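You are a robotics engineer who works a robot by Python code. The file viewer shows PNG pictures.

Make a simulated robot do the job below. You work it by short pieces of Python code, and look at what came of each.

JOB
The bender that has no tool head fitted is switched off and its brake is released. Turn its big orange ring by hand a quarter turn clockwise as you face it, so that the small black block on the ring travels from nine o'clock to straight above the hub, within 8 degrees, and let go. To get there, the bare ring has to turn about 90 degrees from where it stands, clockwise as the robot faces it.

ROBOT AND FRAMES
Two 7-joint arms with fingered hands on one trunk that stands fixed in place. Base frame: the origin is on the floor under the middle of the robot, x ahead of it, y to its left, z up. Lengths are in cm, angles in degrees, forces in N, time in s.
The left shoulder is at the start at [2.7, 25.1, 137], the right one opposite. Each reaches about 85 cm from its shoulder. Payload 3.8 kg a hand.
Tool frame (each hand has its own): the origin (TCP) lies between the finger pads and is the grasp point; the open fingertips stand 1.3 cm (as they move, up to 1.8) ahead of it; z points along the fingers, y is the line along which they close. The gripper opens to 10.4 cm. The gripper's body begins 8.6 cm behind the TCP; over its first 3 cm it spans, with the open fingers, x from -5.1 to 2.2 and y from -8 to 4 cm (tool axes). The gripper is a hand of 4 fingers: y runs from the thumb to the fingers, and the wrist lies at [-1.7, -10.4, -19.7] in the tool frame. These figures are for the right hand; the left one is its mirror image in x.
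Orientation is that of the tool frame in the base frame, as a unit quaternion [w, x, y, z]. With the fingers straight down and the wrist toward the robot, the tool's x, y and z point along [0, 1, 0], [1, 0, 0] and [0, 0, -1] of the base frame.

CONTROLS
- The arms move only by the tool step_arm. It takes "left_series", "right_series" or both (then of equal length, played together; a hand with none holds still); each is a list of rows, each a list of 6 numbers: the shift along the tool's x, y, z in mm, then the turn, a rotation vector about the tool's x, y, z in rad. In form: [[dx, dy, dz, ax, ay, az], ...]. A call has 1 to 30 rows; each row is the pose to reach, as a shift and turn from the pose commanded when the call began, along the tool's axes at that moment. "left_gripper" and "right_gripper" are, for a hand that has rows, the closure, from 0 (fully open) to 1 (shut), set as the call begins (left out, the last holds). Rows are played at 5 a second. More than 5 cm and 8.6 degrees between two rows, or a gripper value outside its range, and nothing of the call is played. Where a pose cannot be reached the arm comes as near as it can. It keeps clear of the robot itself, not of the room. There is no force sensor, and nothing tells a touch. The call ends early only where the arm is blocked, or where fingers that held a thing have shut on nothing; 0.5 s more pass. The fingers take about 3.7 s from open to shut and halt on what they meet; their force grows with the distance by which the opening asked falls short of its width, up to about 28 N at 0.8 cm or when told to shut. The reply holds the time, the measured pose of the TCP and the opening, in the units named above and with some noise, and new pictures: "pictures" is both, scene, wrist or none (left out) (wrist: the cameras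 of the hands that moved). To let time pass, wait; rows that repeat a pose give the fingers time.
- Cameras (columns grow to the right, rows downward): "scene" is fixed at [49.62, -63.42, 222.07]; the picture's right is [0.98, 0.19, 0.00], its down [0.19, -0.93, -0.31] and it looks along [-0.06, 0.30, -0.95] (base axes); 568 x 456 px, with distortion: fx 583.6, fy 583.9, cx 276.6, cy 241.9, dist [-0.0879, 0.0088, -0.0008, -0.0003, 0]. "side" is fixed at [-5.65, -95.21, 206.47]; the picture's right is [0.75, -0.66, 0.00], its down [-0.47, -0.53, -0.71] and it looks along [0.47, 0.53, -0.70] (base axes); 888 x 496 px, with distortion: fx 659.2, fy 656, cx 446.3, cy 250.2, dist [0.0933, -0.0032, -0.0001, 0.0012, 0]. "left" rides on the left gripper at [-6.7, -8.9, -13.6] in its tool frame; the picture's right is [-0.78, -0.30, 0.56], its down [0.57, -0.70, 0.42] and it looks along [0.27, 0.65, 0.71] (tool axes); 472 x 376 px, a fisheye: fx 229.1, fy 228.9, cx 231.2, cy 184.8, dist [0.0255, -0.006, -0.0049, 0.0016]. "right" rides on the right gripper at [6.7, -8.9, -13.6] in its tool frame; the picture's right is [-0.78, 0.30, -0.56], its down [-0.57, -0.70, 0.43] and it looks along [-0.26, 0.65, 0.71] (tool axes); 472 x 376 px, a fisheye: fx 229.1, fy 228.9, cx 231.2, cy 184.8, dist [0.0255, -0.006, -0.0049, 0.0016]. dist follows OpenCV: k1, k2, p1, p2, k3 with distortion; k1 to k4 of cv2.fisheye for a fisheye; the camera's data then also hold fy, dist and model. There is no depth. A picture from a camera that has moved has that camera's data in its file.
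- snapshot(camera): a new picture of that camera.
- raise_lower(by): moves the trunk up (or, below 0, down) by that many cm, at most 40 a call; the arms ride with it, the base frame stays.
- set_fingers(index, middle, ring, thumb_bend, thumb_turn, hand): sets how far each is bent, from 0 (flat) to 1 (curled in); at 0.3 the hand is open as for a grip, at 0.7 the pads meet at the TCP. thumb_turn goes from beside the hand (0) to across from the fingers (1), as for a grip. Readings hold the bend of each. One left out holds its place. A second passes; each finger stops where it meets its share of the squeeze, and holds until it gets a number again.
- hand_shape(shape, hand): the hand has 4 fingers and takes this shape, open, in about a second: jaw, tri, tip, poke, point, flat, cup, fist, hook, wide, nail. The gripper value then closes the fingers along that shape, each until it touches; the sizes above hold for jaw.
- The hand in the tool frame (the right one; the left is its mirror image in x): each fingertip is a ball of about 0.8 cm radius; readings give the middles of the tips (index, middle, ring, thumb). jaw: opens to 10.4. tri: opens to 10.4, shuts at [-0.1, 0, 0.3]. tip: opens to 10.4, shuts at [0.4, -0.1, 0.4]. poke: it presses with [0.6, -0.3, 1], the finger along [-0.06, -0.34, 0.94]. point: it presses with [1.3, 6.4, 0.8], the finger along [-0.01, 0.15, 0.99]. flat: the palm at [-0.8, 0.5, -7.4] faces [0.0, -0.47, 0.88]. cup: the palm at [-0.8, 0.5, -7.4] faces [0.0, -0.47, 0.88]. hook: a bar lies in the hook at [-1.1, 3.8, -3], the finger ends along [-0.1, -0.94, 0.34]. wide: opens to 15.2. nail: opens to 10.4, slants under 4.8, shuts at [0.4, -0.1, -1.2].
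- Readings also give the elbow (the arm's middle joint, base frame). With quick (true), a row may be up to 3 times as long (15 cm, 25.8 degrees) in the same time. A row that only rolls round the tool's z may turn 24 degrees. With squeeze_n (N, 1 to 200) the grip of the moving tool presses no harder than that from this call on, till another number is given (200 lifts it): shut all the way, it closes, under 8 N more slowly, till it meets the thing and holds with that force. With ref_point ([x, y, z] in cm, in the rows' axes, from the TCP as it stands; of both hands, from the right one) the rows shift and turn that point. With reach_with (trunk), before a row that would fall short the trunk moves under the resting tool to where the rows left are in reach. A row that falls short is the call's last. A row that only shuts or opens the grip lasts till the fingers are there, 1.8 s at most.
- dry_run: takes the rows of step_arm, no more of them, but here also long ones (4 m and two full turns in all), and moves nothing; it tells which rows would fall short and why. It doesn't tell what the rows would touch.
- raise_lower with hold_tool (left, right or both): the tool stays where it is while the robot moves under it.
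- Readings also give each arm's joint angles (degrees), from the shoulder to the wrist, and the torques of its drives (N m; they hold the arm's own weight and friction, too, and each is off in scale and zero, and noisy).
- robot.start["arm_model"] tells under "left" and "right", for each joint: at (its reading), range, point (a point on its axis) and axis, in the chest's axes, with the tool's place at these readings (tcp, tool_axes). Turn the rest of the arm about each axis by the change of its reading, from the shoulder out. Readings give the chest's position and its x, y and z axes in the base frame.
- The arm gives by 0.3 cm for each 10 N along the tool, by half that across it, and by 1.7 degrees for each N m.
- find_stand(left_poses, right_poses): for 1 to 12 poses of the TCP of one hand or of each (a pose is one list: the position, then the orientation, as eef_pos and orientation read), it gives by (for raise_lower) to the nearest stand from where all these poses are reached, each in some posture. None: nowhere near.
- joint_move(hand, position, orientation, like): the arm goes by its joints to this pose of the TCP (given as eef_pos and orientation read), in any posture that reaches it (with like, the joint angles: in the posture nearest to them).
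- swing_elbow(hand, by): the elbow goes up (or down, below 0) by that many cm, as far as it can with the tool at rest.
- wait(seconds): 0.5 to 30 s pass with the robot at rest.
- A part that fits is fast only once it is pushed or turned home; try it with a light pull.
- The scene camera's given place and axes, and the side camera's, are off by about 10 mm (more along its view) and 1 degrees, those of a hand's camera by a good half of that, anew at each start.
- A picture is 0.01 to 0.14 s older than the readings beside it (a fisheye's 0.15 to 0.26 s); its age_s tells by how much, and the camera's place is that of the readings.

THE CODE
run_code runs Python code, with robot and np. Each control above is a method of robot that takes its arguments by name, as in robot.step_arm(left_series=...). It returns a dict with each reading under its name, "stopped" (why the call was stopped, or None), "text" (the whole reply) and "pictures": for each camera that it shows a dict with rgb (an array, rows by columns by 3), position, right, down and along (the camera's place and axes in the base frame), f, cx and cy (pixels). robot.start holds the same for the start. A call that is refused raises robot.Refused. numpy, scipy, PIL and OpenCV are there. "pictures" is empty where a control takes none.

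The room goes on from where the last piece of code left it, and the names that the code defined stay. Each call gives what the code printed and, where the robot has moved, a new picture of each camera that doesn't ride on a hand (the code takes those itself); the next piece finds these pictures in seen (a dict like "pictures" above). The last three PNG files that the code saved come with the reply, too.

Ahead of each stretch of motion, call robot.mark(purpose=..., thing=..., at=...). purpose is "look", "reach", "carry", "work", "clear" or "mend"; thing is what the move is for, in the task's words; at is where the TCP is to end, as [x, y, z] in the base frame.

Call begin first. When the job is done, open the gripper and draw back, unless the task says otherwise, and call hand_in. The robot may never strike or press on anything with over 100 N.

Request:
begin()

```text
The code runs in /workdir/runs/start0.
clock: 0.0
left_eef_pos: [42.84, -6.43, 132.79]
left_orientation: [0.0, 0.706, 0.708, -0.001]
left_finger_gap: 10.36
left_shape: jaw
left_bend: [0.3, 0.3, 0.3, 0.3, 0.98]
left_fingertips: [[-1.16, 5.89, 0.33], [1.14, 6.1, 0.43], [3.49, 5.99, -0.03], [0.05, -6.0, 0.12]]
left_joint angles: [119.0, 5.8, -89.9, 99.8, 80.9, -90.8, 94.1]
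left_joint torques: [14.13, 2.68, 7.05, -3.01, -0.77, 0.04, 0.05]
left_elbow: [31.51, 25.34, 152.23]
right_eef_pos: [33.52, -41.22, 139.32]
right_orientation: [0.0, 0.707, 0.707, -0.001]
right_finger_gap: 10.38
right_shape: jaw
right_bend: [0.3, 0.3, 0.3, 0.3, 0.98]
right_fingertips: [[1.19, 5.82, 0.27], [-1.07, 6.07, 0.43], [-3.57, 5.93, -0.04], [0.02, -6.0, 0.16]]
right_joint angles: [87.6, 87.8, -37.5, 123.6, 95.4, -100.8, 35.5]
right_joint torques: [7.98, 0.52, 5.03, -2.01, -0.47, 0.5, -0.06]
right_elbow: [5.92, -57.33, 139.24]
trunk travel left (down, up): [-52.0, 23.6]
chest position: [1.01, -0.25, 136.92]
chest axes: [[0.9998, 0.0002, -0.0205], [-0.0002, 1.0, 0.0016], [0.0205, -0.0016, 0.9998]]
at 0 s; pictures: scene, side
```

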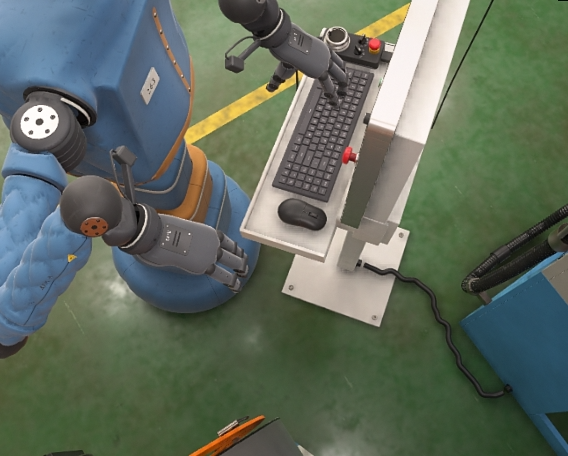

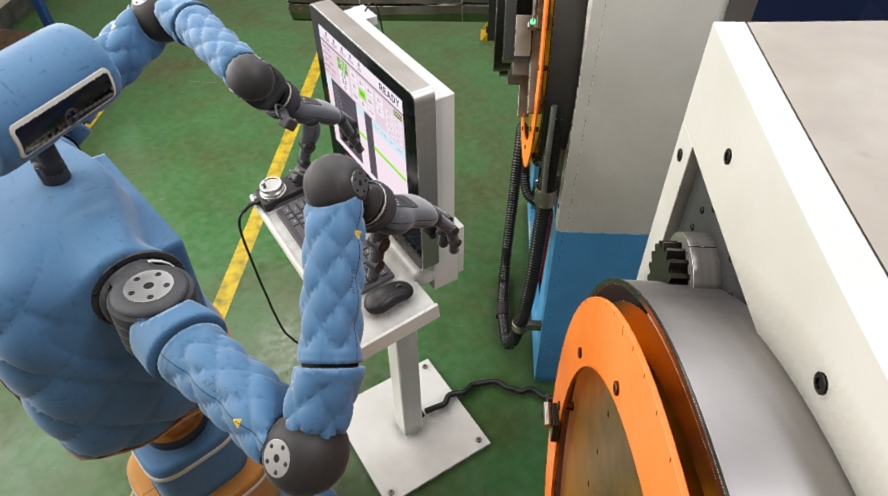

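```python
from PIL import Image
import cv2, json
print(robot.start.keys())
print(robot.start['arm_model'])
P=robot.start['pictures']
for k,v in P.items():
    print(k,{a:b for a,b in v.items() if a!='rgb'})
def save(pic,name,s=2,box=None):
    im=Image.fromarray(pic['rgb'] if isinstance(pic,dict) else pic)
    if box: im=im.crop(box)
    im=im.resize((int(im.width*s),int(im.height*s)),Image.LANCZOS); im.save(name)
save(P['side'],'side.png',2)
r=robot.snapshot(camera='right'); R0=r['pictures']['right']; save(R0,'r.png',2)
l=robot.snapshot(camera='left'); L0=l['pictures']['left']; save(L0,'l.png',2)
print({a:b for a,b in R0.items() if a!='rgb'})
```

```text
dict_keys(['stopped', 'text', 'clock', 'left_eef_pos', 'left_orientation', 'left_finger_gap', 'left_shape', 'left_bend', 'left_fingertips', 'left_joint angles', 'left_joint torques', 'left_elbow', 'right_eef_pos', 'right_orientation', 'right_finger_gap', 'right_shape', 'right_bend', 'right_fingertips', 'right_joint angles', 'right_joint torques', 'right_elbow', 'trunk travel left (down, up)', 'chest position', 'chest axes', 'pictures', 'arm_model'])
{'left': {'at': [119.0, 5.76, -89.88, 99.84, 80.93, -90.75, 94.13], 'range': [[-66.0, 170.0], [-23.0, 147.0], [-147.0, 147.0], [2.0, 144.0], [-164.0, 164.0], [-115.0, 115.0], [-172.0, 172.0]], 'point': [[1.7, 18.38, 0.05], [1.7, 25.29, 0.04], [10.1, 26.26, 4.72], [29.97, 25.6, 15.8], [31.95, 15.89, 16.94], [30.67, -4.29, 16.31], [34.08, -4.3, 11.99]], 'axis': [[0.0, -1.0, 0.0016], [-0.4867, 0.0014, 0.8736], [-0.8692, -0.1011, -0.4841], [0.4869, -0.0035, -0.8735], [0.0632, 0.9975, 0.0313], [-0.7835, 0.069, -0.6175], [-0.6189, 0.0014, 0.7854]], 'slides': [False, False, False, False, False, False, False], 'tcp': [41.54, -6.01, -3.11], 'tool_axes': [[-0.0016, 1.0, -0.003], [0.9998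, 0.0016, 0.0216], [0.0216, -0.003, -0.9998]]}, 'right': {'at': [87.58, 87.82, -37.49, 123.61, 95.44, -100.84, 35.5], 'range': [[-66.0, 170.0], [-23.0, 147.0], [-147.0, 147.0], [2.0, 144.0], [-164.0, 164.0], [-115.0, 115.0], [-172.0, 172.0]], 'point': [[1.69, -17.94, 0.11], [1.69, -24.84, 0.12], [2.06, -34.51, 0.12], [4.81, -56.99, 2.4], [10.82, -53.95, 9.75], [21.17, -42.34, 22.7], [24.58, -42.36, 18.37]], 'axis': [[0.0, -1.0, 0.0016], [-0.0401, -0.0016, -0.9992], [0.0379, -0.9993, 0.0001], [-0.7678, -0.0291, 0.64], [0.5116, 0.5735, 0.6398], [0.4567, -0.8123, 0.3628], [0.6186, -0.0031, -0.7857]], 'slides': [False, False, False, False, False, False, False], 'tcp': [32.03, -40.74, 3.26], 'tool_axes': [[-0.0005, 1.0, -0.0044], [0.9998, 0.0006, 0.0212], [0.0212, -0.0044, -0.9998]]}}
scene {'position': array([ 49.62, -63.42, 222.07]), 'right': array([0.9808, 0.1949, 0.    ]), 'down': array([ 0.1854, -0.9331, -0.3082]), 'along': array([-0.0601,  0.3023, -0.9513]), 'f': 583.6, 'cx': 276.6, 'cy': 241.9, 'fy': 583.9, 'dist': array([-0.0879,  0.0088, -0.0008, -0.0003,  0.    ]), 'model': 'radial', 'age_s': 0.11}
right {'position': array([ 24.5 , -34.34, 152.9 ]), 'right': array([ 0.299 , -0.7742,  0.5577]), 'down': array([-0.7004, -0.575 , -0.4229]), 'along': array([ 0.6482, -0.2642, -0.7142]), 'f': 229.1, 'cx': 231.2, 'cy': 184.8, 'fy': 228.9, 'dist': array([ 0.0255, -0.006 , -0.0049,  0.0016]), 'model': 'fisheye', 'age_s': 0.224}
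left {'position': array([ 34.03, -13.13, 146.48]), 'right': array([-0.2959, -0.7755, -0.5577]), 'down': array([-0.7029,  0.5721, -0.4227]), 'along': array([ 0.6468,  0.2669, -0.7145]), 'f': 229.1, 'cx': 231.2, 'cy': 184.8, 'fy': 228.9, 'dist': array([ 0.0255, -0.006 , -0.0049,  0.0016]), 'model': 'fisheye', 'age_s': 0.187}
side {'position': array([ -5.65, -95.21, 206.47]), 'right': array([ 0.7481, -0.6636,  0.    ]), 'down': array([-0.4672, -0.5268, -0.7101]), 'along': array([ 0.4712,  0.5312, -0.7042]), 'f': 659.2, 'cx': 446.3, 'cy': 250.2, 'fy': 656.0, 'dist': array([ 0.0933, -0.0032, -0.0001,  0.0012,  0.    ]), 'model': 'radial', 'age_s': 0.124}
{'position': array([ 24.5 , -34.34, 152.9 ]), 'right': array([ 0.299 , -0.7742,  0.5577]), 'down': array([-0.7004, -0.575 , -0.4229]), 'along': array([ 0.6482, -0.2642, -0.7142]), 'f': 229.1, 'cx': 231.2, 'cy': 184.8, 'fy': 228.9, 'dist': array([ 0.0255, -0.006 , -0.0049,  0.0016]), 'model': 'fisheye', 'age_s': 0.224}
at 0 s; pictures: side.png, r.png, l.png
```

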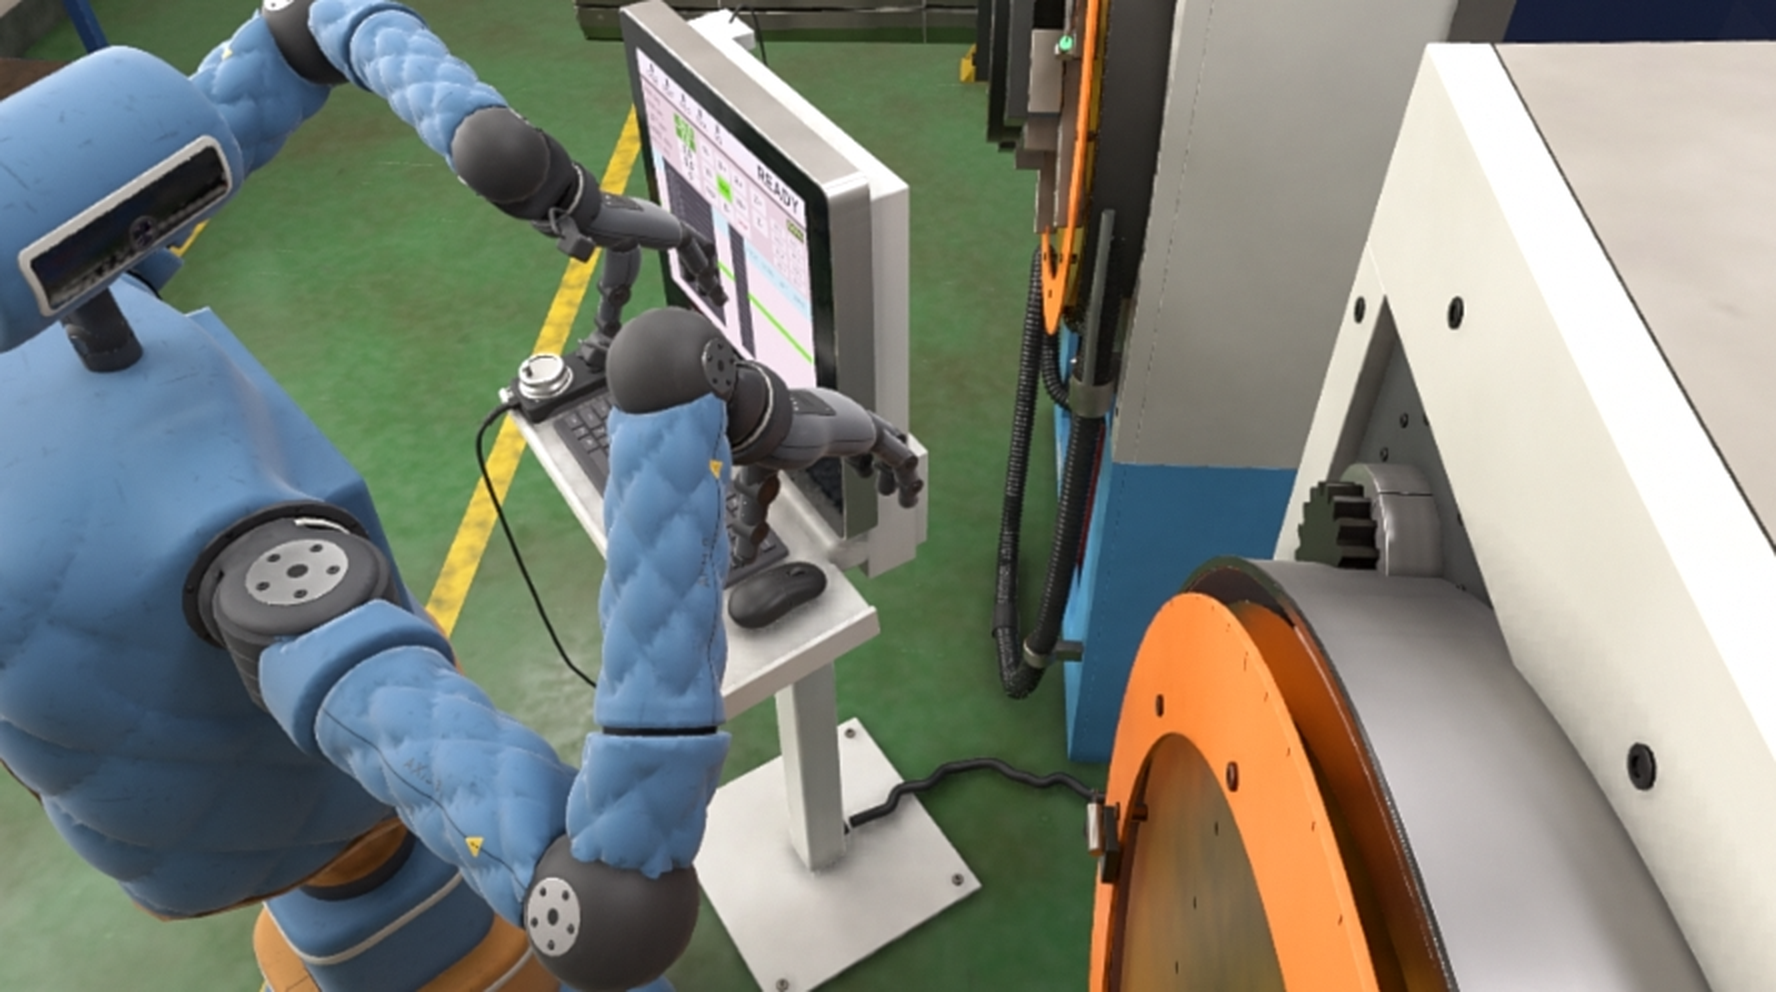

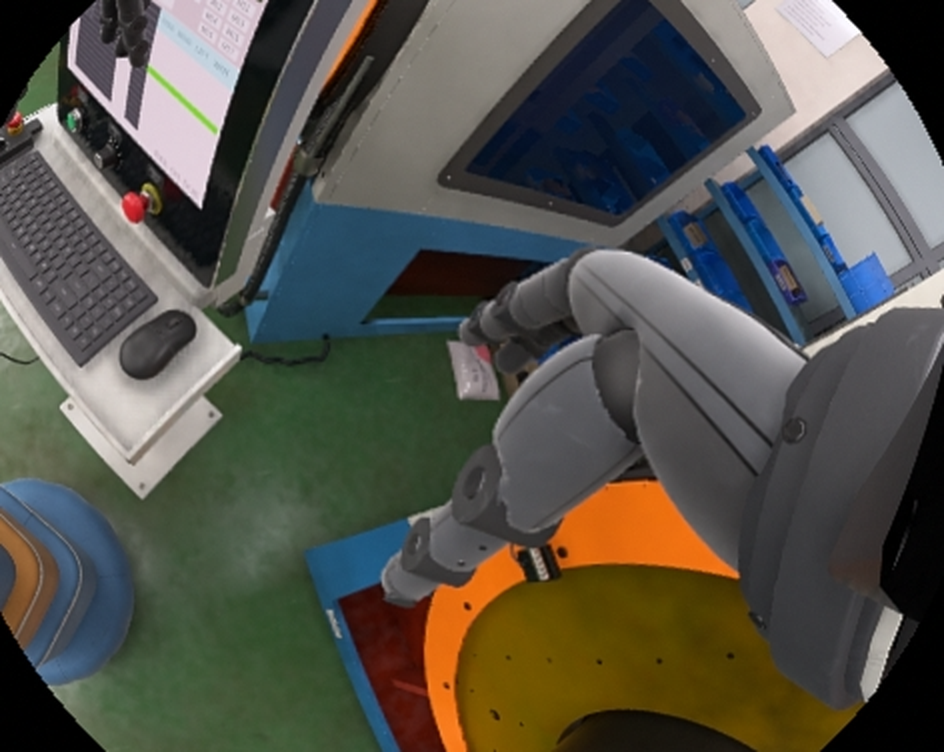

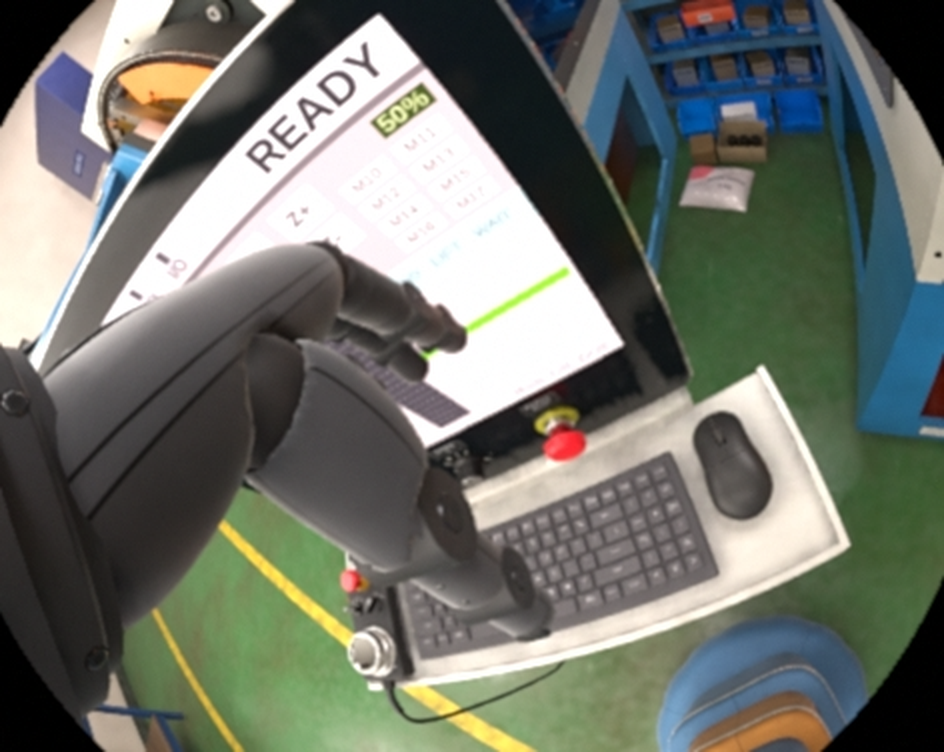

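```python
save(P['side'],'side.png',4,(500,260,760,496))
save(P['scene'],'scene.png',7,(170,396,340,456))
save(R0,'r.png',5,(180,220,440,376))
```

```text
at 0 s; pictures: side.png, scene.png, r.png
```

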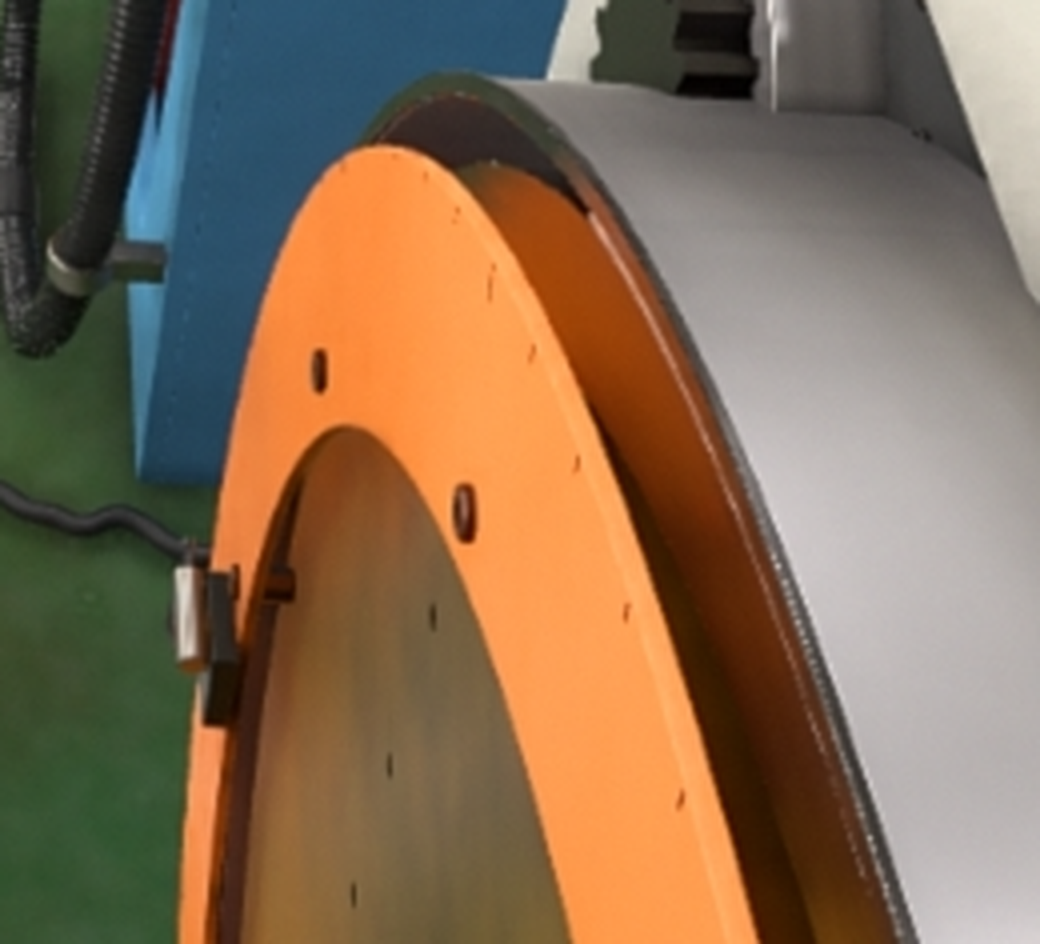

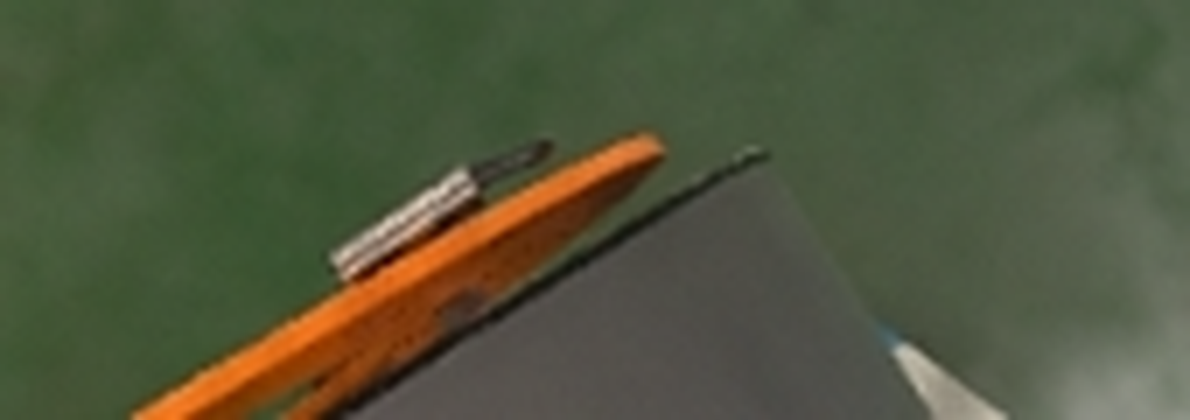

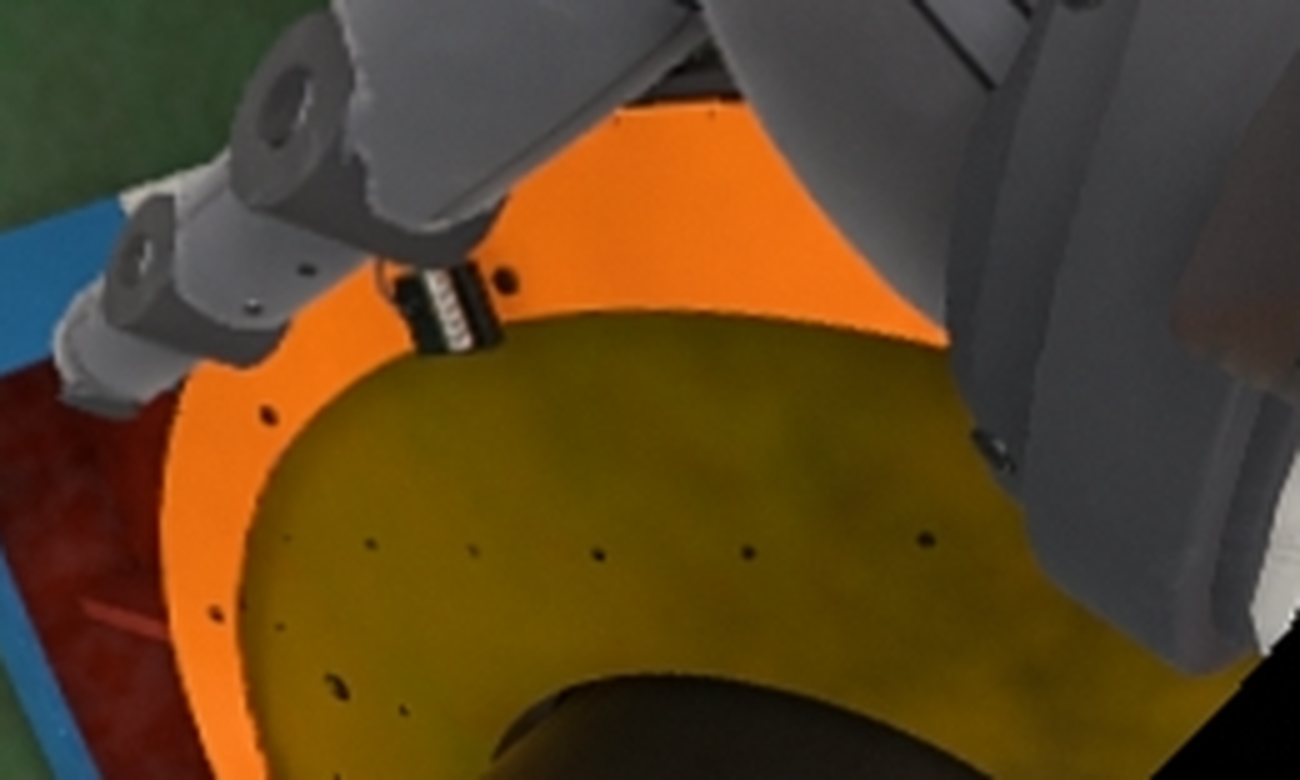

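```python
from scipy.optimize import least_squares
from scipy.spatial.transform import Rotation as Rot
def Kmat(p): return np.array([[p['f'],0,p['cx']],[0,p['fy'],p['cy']],[0,0,1.]])
def Rc(p):
    M=np.array([p['right'],p['down'],p['along']],float); u,s,vt=np.linalg.svd(M); return u@vt
def rays(p,uv):
    uv=np.array(uv,float).reshape(-1,2)
    if p['model']=='fisheye':
        x=(uv[:,0]-p['cx'])/p['f']; y=(uv[:,1]-p['cy'])/p['fy']; td=np.hypot(x,y); t=td.copy(); k=p['dist']
        for i in range(30): t=td/(1+k[0]*t**2+k[1]*t**4+k[2]*t**6+k[3]*t**8)
        d=np.c_[np.sin(t)*x/np.maximum(td,1e-9),np.sin(t)*y/np.maximum(td,1e-9),np.cos(t)]
    else:
        n=cv2.undistortPoints(uv.reshape(-1,1,2),Kmat(p),np.array(p['dist'])).reshape(-1,2)
        d=np.c_[n,np.ones(len(n))]; d/=np.linalg.norm(d,axis=1)[:,None]
    return d@Rc(p)
def proj(p,X):
    X=np.array(X,float).reshape(-1,3); c=(X-p['position'])@Rc(p).T; k=p['dist']
    if p['model']=='fisheye':
        r=np.hypot(c[:,0],c[:,1]); t=np.arctan2(r,c[:,2]); td=t*(1+k[0]*t**2+k[1]*t**4+k[2]*t**6+k[3]*t**8)
        return np.c_[p['cx']+p['f']*td*c[:,0]/r,p['cy']+p['fy']*td*c[:,1]/r]
    uv,_=cv2.projectPoints(c.reshape(-1,1,3),np.zeros(3),np.zeros(3),Kmat(p),np.array(k)); return uv.reshape(-1,2)
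def tri(obs):
    A=np.zeros((3,3));b=np.zeros(3)
    for p,uv in obs:
        d=rays(p,uv)[0];M=np.eye(3)-np.outer(d,d);A+=M;b+=M@p['position']
    X=np.linalg.solve(A,b)
    return X,[np.round(proj(p,X)[0]-uv,1) for p,uv in obs]
SD,SC=P['side'],P['scene']
sd=lambda x,y:(500+(x+.5)/4-.5,260+(y+.5)/4-.5)
sc=lambda x,y:(170+(x+.5)/7-.5,396+(y+.5)/7-.5)
rr=lambda x,y:(180+(x+.5)/5-.5,220+(y+.5)/5-.5)
print(tri([(SD,sd(186,615)),(SC,sc(405,222)),(R0,rr(447,310))]))
print('bolt',tri([(SD,sd(234,582)),(R0,rr(505,281))]))
so=[sd(*a) for a in [(180,930),(190,760),(215,530),(235,390),(262,300),(300,205),(340,160),(380,146)]]
so2=[sd(*a) for a in [(430,165),(470,218),(520,300),(580,440),(640,600),(700,780),(745,930)]]
si=[sd(*a) for a in [(208,930),(222,760),(250,590),(280,490),(310,443),(345,425),(390,445),(430,505),(480,620),(530,780),(570,930)]]
ro=[rr(*a) for a in [(205,770),(175,670),(161,550),(168,440),(186,380),(330,292),(620,110),(680,101),(740,99)]]
ri=[rr(*a) for a in [(266,770),(243,680),(240,590),(258,495),(310,415),(390,360),(530,319),(640,310),(780,319),(930,346)]]
co=[sc(*a) for a in [(135,412),(240,350),(340,292),(500,203),(600,150),(640,133)]]
def frame(yaw):
    n=np.array([np.cos(yaw),np.sin(yaw),0]) # into machine
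    r=np.array([n[1],-n[0],0]) # viewer's right
    return n,r,np.array([0,0,1.])
def circ(c,yaw,R,off=0,N=1440):
    n,r,u=frame(yaw);a=np.linspace(0,2*np.pi,N)
    return c+off*n+R*(np.outer(np.sin(a),r)+np.outer(np.cos(a),u))
def dcurve(p,X,pts):
    vis=(X-p['position'])@p['along']/np.linalg.norm(X-p['position'],axis=1)>(0.2 if p['model']=='fisheye' else .7)
    uv=proj(p,X); out=[]
    for q in pts:
        d=np.linalg.norm(uv-q,axis=1); d[~vis]=1e5; i=min(np.argmin(d),len(uv)-2); t=uv[i+1]-uv[i]; t/=np.linalg.norm(t); e=q-uv[i]; out.append(t[0]*e[1]-t[1]*e[0])
    return np.array(out)
def res(x):
    c=x[:3];yaw=x[3]
    O=circ(c,yaw,x[4]);I=circ(c,yaw,x[5])
    return np.r_[dcurve(SD,O,so+so2),dcurve(SD,I,si),2*dcurve(R0,O,ro),2*dcurve(R0,I,ri),dcurve(SC,O,co)]
s=least_squares(res,[20,-90,110,np.radians(-50),42,32]);print(s.x,np.degrees(s.x[3]),np.round(s.fun,1))
```

```text
(array([ 41.68276447, -64.46703971, 116.74376773]), [array([-1.8,  1.8]), array([ 3.2, -1.3]), array([1.7, 1.1])])
bolt (array([ 43.50640626, -65.28624414, 118.47006852]), [array([-0.5,  0.6]), array([ 0.3, -0.5])])
[ 13.04363699 -95.15650037 119.12730423  -0.79463201  48.37117365
  40.53882263] -45.52906040022284 [ 2.7  1.8  1.  -0.7 -0.1 -0.6  0.2  0.6  0.1  1.5  1.   1.1  0.  -1.5
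 -2.6  3.4  2.2  1.3  0.7  1.   1.3  0.2  0.5  0.7  1.1  1.1 -1.5 -1.5
 -1.5 -3.4 -3.9 23.  -3.3 -4.4 -3.9  2.6  1.4  0.6 -2.6 -4.  -3.2 -1.6
 -0.9  0.8  2.5  2.3  2.3  2.2  1.8  1.6  1.3]
at 0 s; pictures: none, as the robot has not moved
```

```python
ro=[rr(*a) for a in [(205,770),(175,670),(161,550),(168,440),(186,380),(620,110),(680,101),(740,99)]]
so2=[sd(*a) for a in [(425,172),(462,218),(510,300),(568,440),(627,600),(686,780),(731,930)]]
def adj(p,d):
    q=dict(p);Rm=Rot.from_rotvec(np.radians(d[3:6])).as_matrix()
    q['position']=p['position']+d[:3]
    for k in('right','down','along'):q[k]=Rm@p[k]
    return q
def res(x):
    c=x[:3];yaw=x[3]
    a,b,e=adj(SD,x[6:12]),adj(SC,x[12:18]),adj(R0,x[18:24])
    O=circ(c,yaw,x[4]);I=circ(c,yaw,x[5])
    X,er=tri([(a,sd(186,615)),(b,sc(405,222)),(e,rr(447,310))])
    er=np.r_[proj(a,X)[0]-sd(186,615),proj(b,X)[0]-sc(405,222),proj(e,X)[0]-rr(447,310)]
    return np.r_[dcurve(a,O,so+so2),dcurve(a,I,si),dcurve(e,O,ro),dcurve(e,I,ri),dcurve(b,O,co),er*.7,x[6:18]*.6,x[18:24]*1.0]
s=least_squares(res,np.r_[[13,-95,119,np.radians(-45),48,40],np.zeros(18)],diff_step=None,x_scale=1.0);print(np.round(s.x,2),np.degrees(s.x[3]),np.round(s.fun,1))
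print(np.sqrt(np.diag(np.linalg.inv(s.jac.T@s.jac)))[:6]*.5)
x=s.x;C=x[:3];yaw=x[3];Ro,Ri=x[4:6]
SDa,SCa,R0a=adj(SD,x[6:12]),adj(SC,x[12:18]),adj(R0,x[18:24])
n,r_,u=frame(yaw)
def loc(X): d=np.array(X)-C; return np.round([d@r_,d@u,d@n,np.hypot(d@r_,d@u),np.degrees(np.arctan2(d@r_,d@u))],1)
print(loc(tri([(SDa,sd(186,615)),(SCa,sc(405,222)),(R0a,rr(447,310))])[0]), loc(tri([(SDa,sd(234,582)),(R0a,rr(505,281))])[0]))
def onplane(p,uv,off=0):
    d=rays(p,uv)[0];t=((C-p['position'])@n+off)/(d@n);return p['position']+t*d
for q in [(234,582),(319,370),(464,512)]:print('sd bolt',loc(onplane(SDa,sd(*q))))
for q in [(505,281),(268,415),(216,613)]:print('r bolt',loc(onplane(R0a,rr(*q))))
def overlay(p,curves,name,s=2,box=None):
    im=cv2.resize(p['rgb'],None,fx=s,fy=s,interpolation=cv2.INTER_CUBIC)
    for X in curves:
        X=np.array(X).reshape(-1,3)
        vis=(X-p['position'])@p['along']/np.linalg.norm(X-p['position'],axis=1)>(0.2 if p['model']=='fisheye' else .7)
        if not vis.any(): continue
        for q in proj(p,X[vis]): cv2.circle(im,(int(round((q[0]+.5)*s-.5)),int(round((q[1]+.5)*s-.5))),1,(0,255,255),-1)
    if box: im=im[box[1]*s:box[3]*s,box[0]*s:box[2]*s]
    Image.fromarray(im).save(name)
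cv=[circ(C,yaw,Ro,N=180),circ(C,yaw,Ri,N=180)]
overlay(SDa,cv,'side.png');overlay(SCa,cv,'scene.png');overlay(R0a,cv,'r.png')
```

```text
[ 1.4790e+01 -9.3100e+01  1.1948e+02 -7.8000e-01  4.6280e+01  3.8310e+01
 -3.3000e-01  2.6000e-01  9.0000e-02  6.2000e-01  1.8000e-01 -3.8000e-01
  2.0000e-01  1.1000e-01 -2.0000e-02  5.5000e-01 -6.0000e-02  1.0000e-01
  5.0000e-02 -1.3000e-01 -3.0000e-02 -2.1000e-01  2.0000e-02  2.2000e-01] -44.86996564771614 [-0.3 -0.2  0.3 -0.6  0.4  0.2  0.5 -0.7 -0.2  0.4  0.5  1.2  0.6 -0.5
 -1.4  0.2 -0.   0.1 -0.1  0.3  0.1 -1.  -0.6 -0.2  0.5  0.8 -1.1 -0.6
  0.2 -0.1  0.1  0.5 -0.3 -0.3  0.6  0.6  0.7 -0.2 -0.5 -0.1  0.1  0.
  0.1  0.2  0.   0.   0.  -0.1  0.   0.   0.1 -0.1  0.  -0.1 -0.   0.1
 -0.2  0.2  0.1  0.4  0.1 -0.2  0.1  0.1 -0.   0.3 -0.   0.1  0.  -0.1
 -0.  -0.2  0.   0.2]
[0.73421141 0.76252999 0.86338838 0.00753898 0.80719642 0.75087534]
[-39.7  -2.1  -1.8  39.8 -93. ] [-40.1  -0.1  -0.1  40.1 -90.1]
sd bolt [-40.9  -1.4  -0.   40.9 -92. ]
sd bolt [-35.1  19.7   0.   40.2 -60.7]
sd bolt [-20.   34.4   0.   39.8 -30.2]
r bolt [-40.1  -0.1   0.   40.1 -90.2]
r bolt [ -34.8  -20.3    0.    40.3 -120.3]
r bolt [ -20.1  -34.9   -0.    40.3 -150. ]
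at 0 s; pictures: side.png, scene.png, r.png
```

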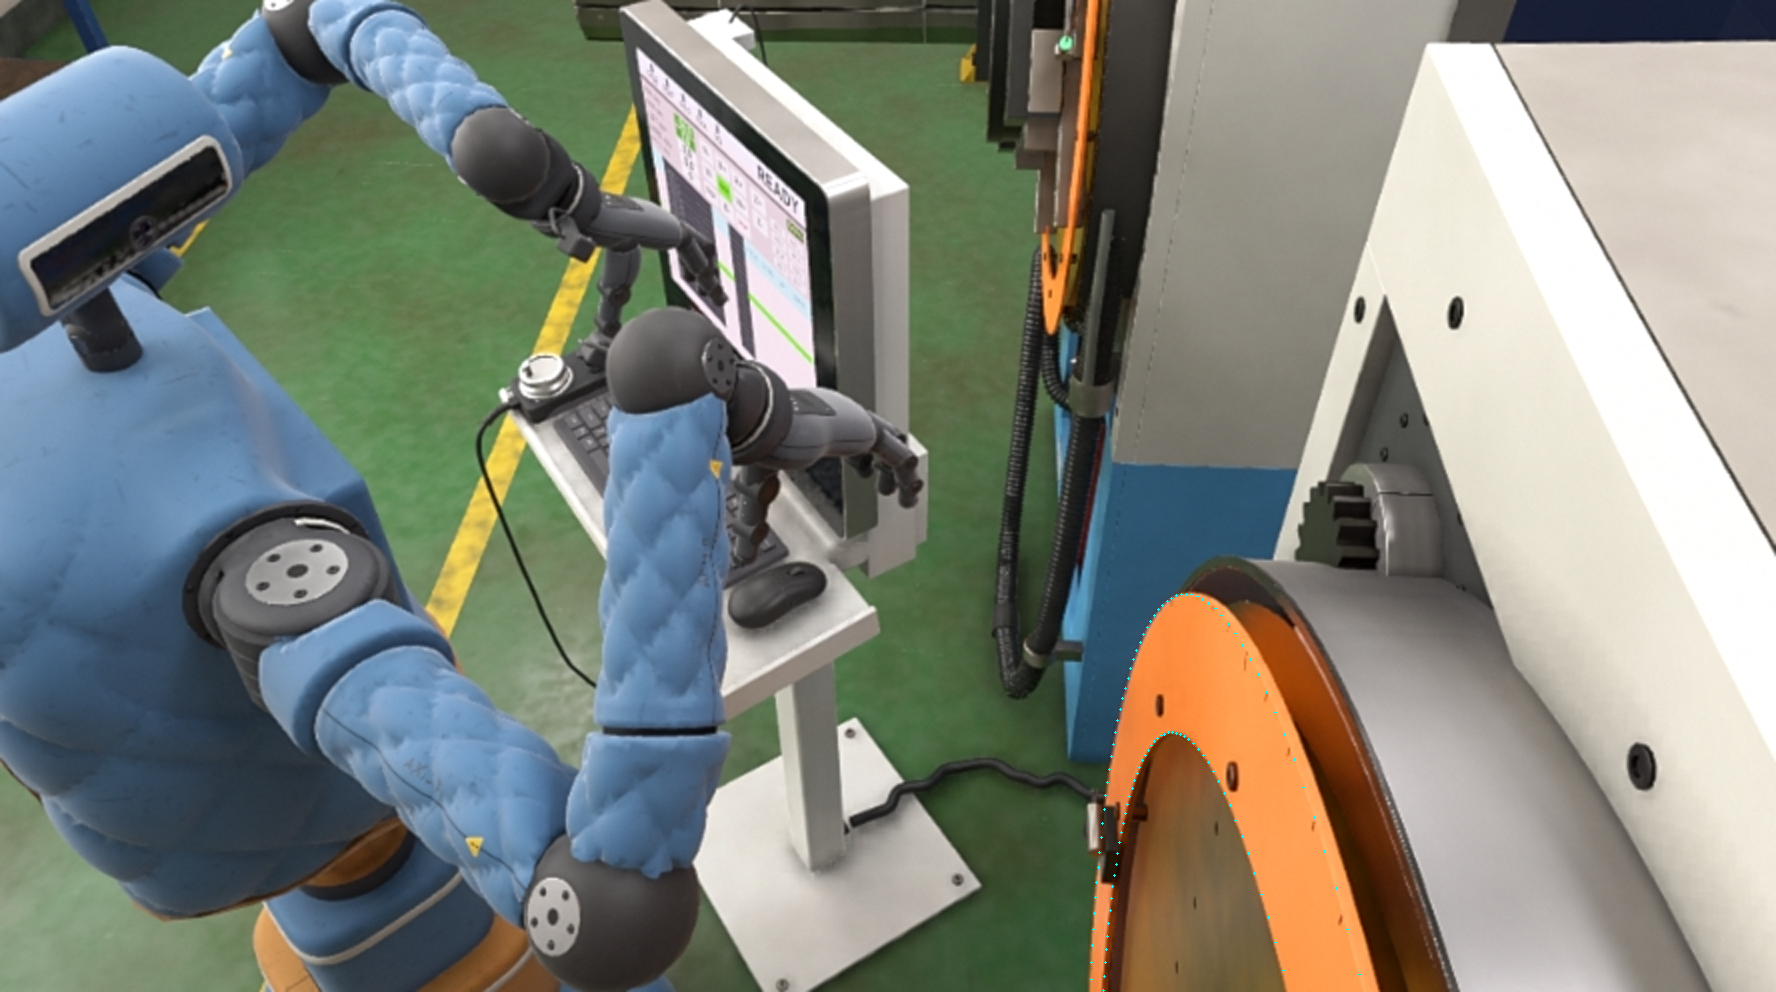

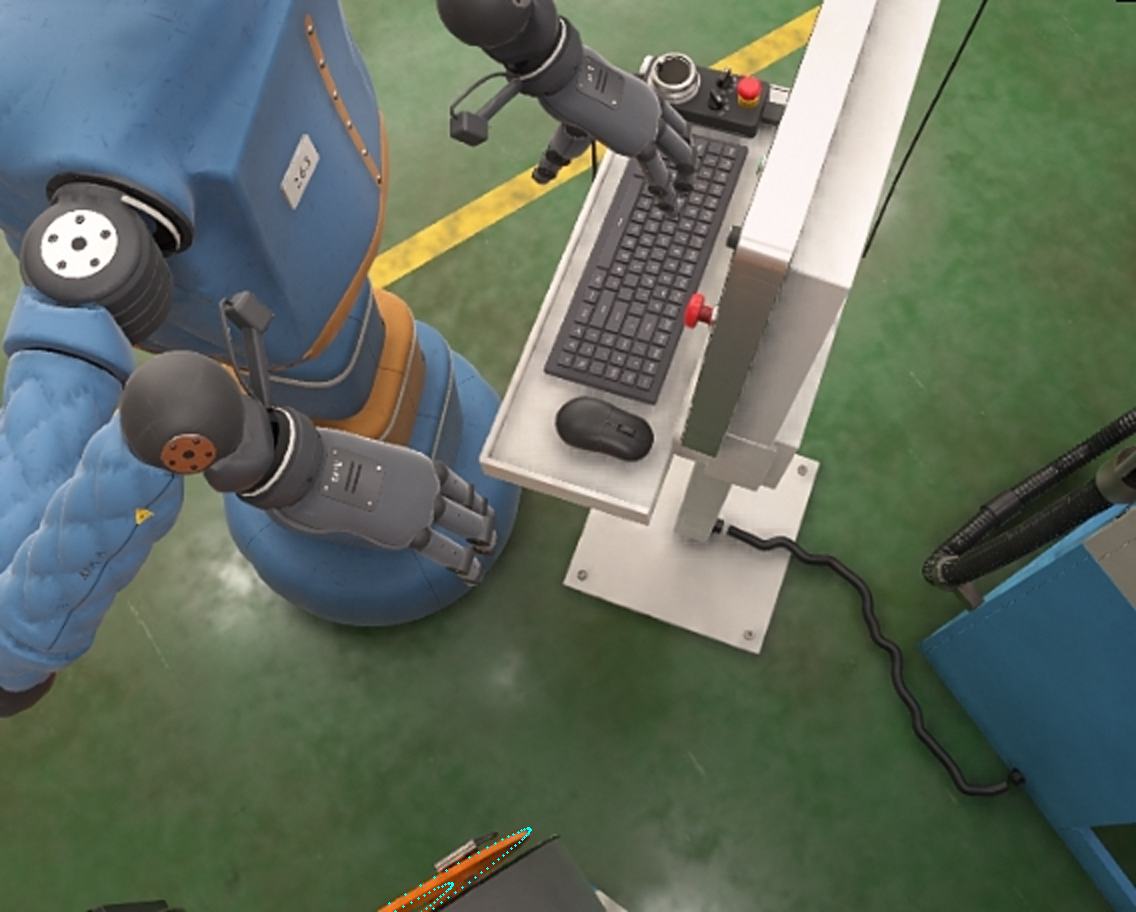

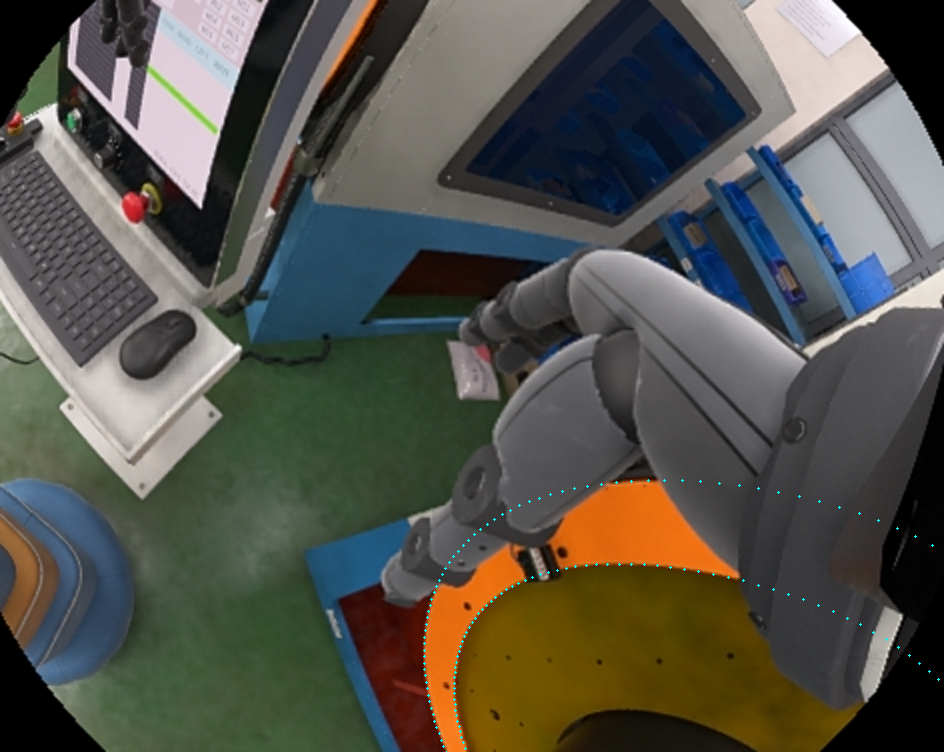

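```python
sh=[sd(*a) for a in [(372,125),(400,95),(450,71),(620,222),(680,328),(740,470),(800,620),(860,782),(912,930)]]
shc=[sc(*a) for a in [(750,148),(700,180),(560,268),(430,352),(340,412)]]
f=least_squares(lambda y:np.r_[dcurve(SDa,circ(C,yaw,y[0],y[1]),sh),dcurve(SCa,circ(C,yaw,y[0],y[1]),shc)],[48,3]);print('shroud',f.x,np.round(f.fun,1))
rd=[sd(*a) for a in [(462,172),(495,163),(540,180),(590,215),(650,310),(720,460),(790,650),(860,870)]]
f=least_squares(lambda y:dcurve(SDa,circ(C,yaw,y[0],y[1]),rd),[46,4]);print('rear',f.x,np.round(f.fun,1))
bk=[sc(*a) for a in [(662,155),(560,205),(450,265),(330,335),(210,405)]]
f=least_squares(lambda y:dcurve(SCa,circ(C,yaw,Ro,y[0]),bk),[1]);print('thick',f.x,np.round(f.fun,1))
for q in [(395,280),(478,262),(503,343),(418,355)]:print('block',loc(onplane(R0a,rr(*q),-1)),loc(onplane(R0a,rr(*q),0)))
for q in [(206,572),(226,572),(236,662),(213,662),(203,725),(228,725)]:print('block sd',loc(onplane(SDa,sd(*q),-1)),loc(onplane(SDa,sd(*q),0)))
# console corners
print('tray',tri([(SDa,(438,305)),(SCa,(324,256))]), 'mon top',tri([(SDa,(433,90)),(SCa,(394,128))]))

def qm(q): return Rot.from_quat([q[1],q[2],q[3],q[0]]).as_matrix()
def mq(M): q=Rot.from_matrix(M).as_quat(); return [q[3],q[0],q[1],q[2]]
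AM=robot.start['arm_model']['right']
chp=np.array(robot.start['chest position']);chR=np.array(robot.start['chest axes']).T
def fk(q):
    T=np.eye(4);pts=[]
    for i in range(7):
        p=np.array(AM['point'][i]);a=np.array(AM['axis'][i]);a=a/np.linalg.norm(a)
        pts.append(chp+chR@(T[:3,:3]@p+T[:3,3]))
        Rm=Rot.from_rotvec(a*np.radians(q[i]-AM['at'][i])).as_matrix()
        S=np.eye(4);S[:3,:3]=Rm;S[:3,3]=p-Rm@p;T=T@S
    return chp+chR@(T[:3,:3]@np.array(AM['tcp'])+T[:3,3]),chR@T[:3,:3]@np.array(AM['tool_axes']).T,np.array(pts)
print(fk(AM['at']))
Rm_=(Ro+Ri)/2
def gpose(th,depth,sgn=1,R=None):
    R=Rm_ if R is None else R
    t=np.radians(th);e=np.sin(t)*r_+np.cos(t)*u
    y=sgn*e;z=n;return C+R*e+depth*n,np.c_[np.cross(y,z),y,z]
lo,hi=np.array(AM['range']).T
def ik(p,M,q0,w=.01):
    def f(q):
        a,B,_=fk(q);return np.r_[a-p,30*Rot.from_matrix(B@M.T).as_rotvec(),w*.3*(q-q0),w*30*((q-(lo+hi)/2)/((hi-lo)/2))**3]
    s=least_squares(f,np.clip(q0,lo+1,hi-1),bounds=(lo,hi));return s.x,np.linalg.norm(s.fun[:6])
for sg in(1,-1):
    q=np.array(AM['at'])
    for th in range(-135,20,15):
        q,e=ik(*gpose(th,.8,sg),q);print(sg,th,np.round(q),round(e,2),np.round(fk(q)[2][3]))
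```

```text
shroud [48.45906585  1.90399283] [ 0.9  0.8 -0.4  0.1 -0.3  0.7  0.4 -0.2 -1.2  1.3  0.9  0.5  0.2 -0.1]
rear [46.08576223  2.71167812] [ 3.4  0.  -1.7 -4.1 -2.5 -0.6  1.7  3.7]
thick [0.58974365] [-0.3 -0.3  0.   0.1  0.4]
block [-41.3  -5.4  -1.   41.7 -97.4] [-41.1  -6.6   0.   41.6 -99.1]
block [-41.4  -0.2  -1.   41.4 -90.3] [-41.1  -1.2  -0.   41.2 -91.7]
block [-37.7  -0.5  -1.   37.7 -90.7] [-37.4  -1.5  -0.   37.4 -92.2]
block [-37.7  -5.7  -1.   38.1 -98.6] [ -37.4   -6.9   -0.    38.  -100.4]
block sd [-41.4  -1.7  -1.   41.5 -92.3] [ -46.    -8.8    0.    46.9 -100.9]
block sd [-38.1   3.5  -1.   38.3 -84.8] [-42.5  -3.3  -0.   42.6 -94.4]
block sd [-34.1   4.   -1.   34.4 -83.3] [-38.2  -2.7   0.   38.3 -94. ]
block sd [-37.5  -1.7  -1.   37.6 -92.6] [ -41.9   -8.9   -0.    42.8 -102. ]
block sd [-37.3  -5.8  -1.   37.7 -98.9] [ -41.6  -13.3    0.    43.6 -107.7]
block sd [-33.5   0.8  -1.   33.5 -88.6] [-37.5  -6.1   0.   38.  -99.3]
tray (array([ 53.06849289, -24.77992854, 100.55427278]), [array([-1.1, -0.4]), array([0.4, 1. ])]) mon top (array([ 58.59764861, -18.46641666, 147.16417314]), [array([-1.5, -0.8]), array([0.7, 1.8])])
(array([ 33.108572, -40.98881 , 139.457549]), array([[-7.90100000e-04,  1.00003452e+00,  7.00740000e-04],
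       [ 1.00000694e+00,  7.66040000e-04, -2.79608000e-03],
       [-2.78887000e-03,  7.00820000e-04, -1.00004168e+00]]), array([[  2.705505, -18.189838, 136.966629],
       [  2.70709 , -25.089854, 136.965587],
       [  3.07895 , -34.75978 , 136.94253 ],
       [  5.879636, -57.242878, 139.129731],
       [ 12.038501, -54.213436, 146.35992 ],
       [ 22.649584, -42.622086, 159.113731],
       [ 25.970141, -42.634476, 154.71466 ]]))
1 -135 [  31.   71. -103.   61.  -75.  -44.   58.] 0.01 [  9. -55. 125.]
1 -120 [ 30.  82. -88.  82. -74. -43.  57.] 0.0 [  6. -57. 131.]
1 -105 [ 30.  92. -79.  97. -71. -43.  62.] 0.0 [  4. -57. 136.]
1 -90 [ 34. 102. -73. 107. -69. -43.  73.] 0.0 [  1. -57. 141.]
1 -75 [ 41. 112. -71. 112. -68. -42.  89.] 0.0 [ -3. -56. 145.]
1 -60 [ 55. 119. -71. 111. -71. -36. 107.] 0.0 [ -8. -55. 146.]
1 -45 [ 74. 123. -72. 105. -78. -24. 126.] 0.01 [-11. -54. 142.]
1 -30 [ 77. 125. -67.  94. -90. -21. 155.] 0.01 [-13. -53. 142.]
1 -15 [ 75. 126. -64.  82. -90. -22. 172.] 1.5 [-13. -53. 143.]
1 0 [ 92. 120. -61.  72. -90.  -8. 172.] 4.33 [-11. -54. 138.]
1 15 [ 57. 102.   9.  12. -29.  38.  91.] 1.12 [ -2. -57. 143.]
-1 -135 [ -2.  27.   4.  58. -90. -69. 172.] 10.14 [  4. -40. 108.]
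-1 -120 [  2.  20.  11.  69. -90. -66. 172.] 5.05 [  6. -37. 107.]
-1 -105 [  7.  16.  15.  81. -86. -64. 171.] 0.01 [  9. -35. 107.]
-1 -90 [ 15.  10.  23. 100. -71. -63. 149.] 0.0 [ 13. -32. 107.]
-1 -75 [ 30.   8.  29. 111. -58. -70. 130.] 0.0 [ 20. -31. 111.]
-1 -60 [ 53.   8.  36. 113. -52. -78. 114.] 0.0 [ 29. -32. 119.]
-1 -45 [ 80.  11.  45. 106. -56. -82. 103.] 0.0 [ 34. -33. 133.]
-1 -30 [108.  18.  51.  90. -65. -81. 100.] 0.0 [ 31. -37. 148.]
-1 -15 [133.  32.  50.  64. -73. -83. 110.] 0.0 [ 21. -44. 156.]
-1 0 [170.  56.  15.  13. -60. -84. 137.] 1.48 [  3. -52. 155.]
-1 15 [170.  64.   0.  24. -36. -87. 139.] 8.6 [  3. -54. 151.]
at 0 s; pictures: none, as the robot has not moved
```

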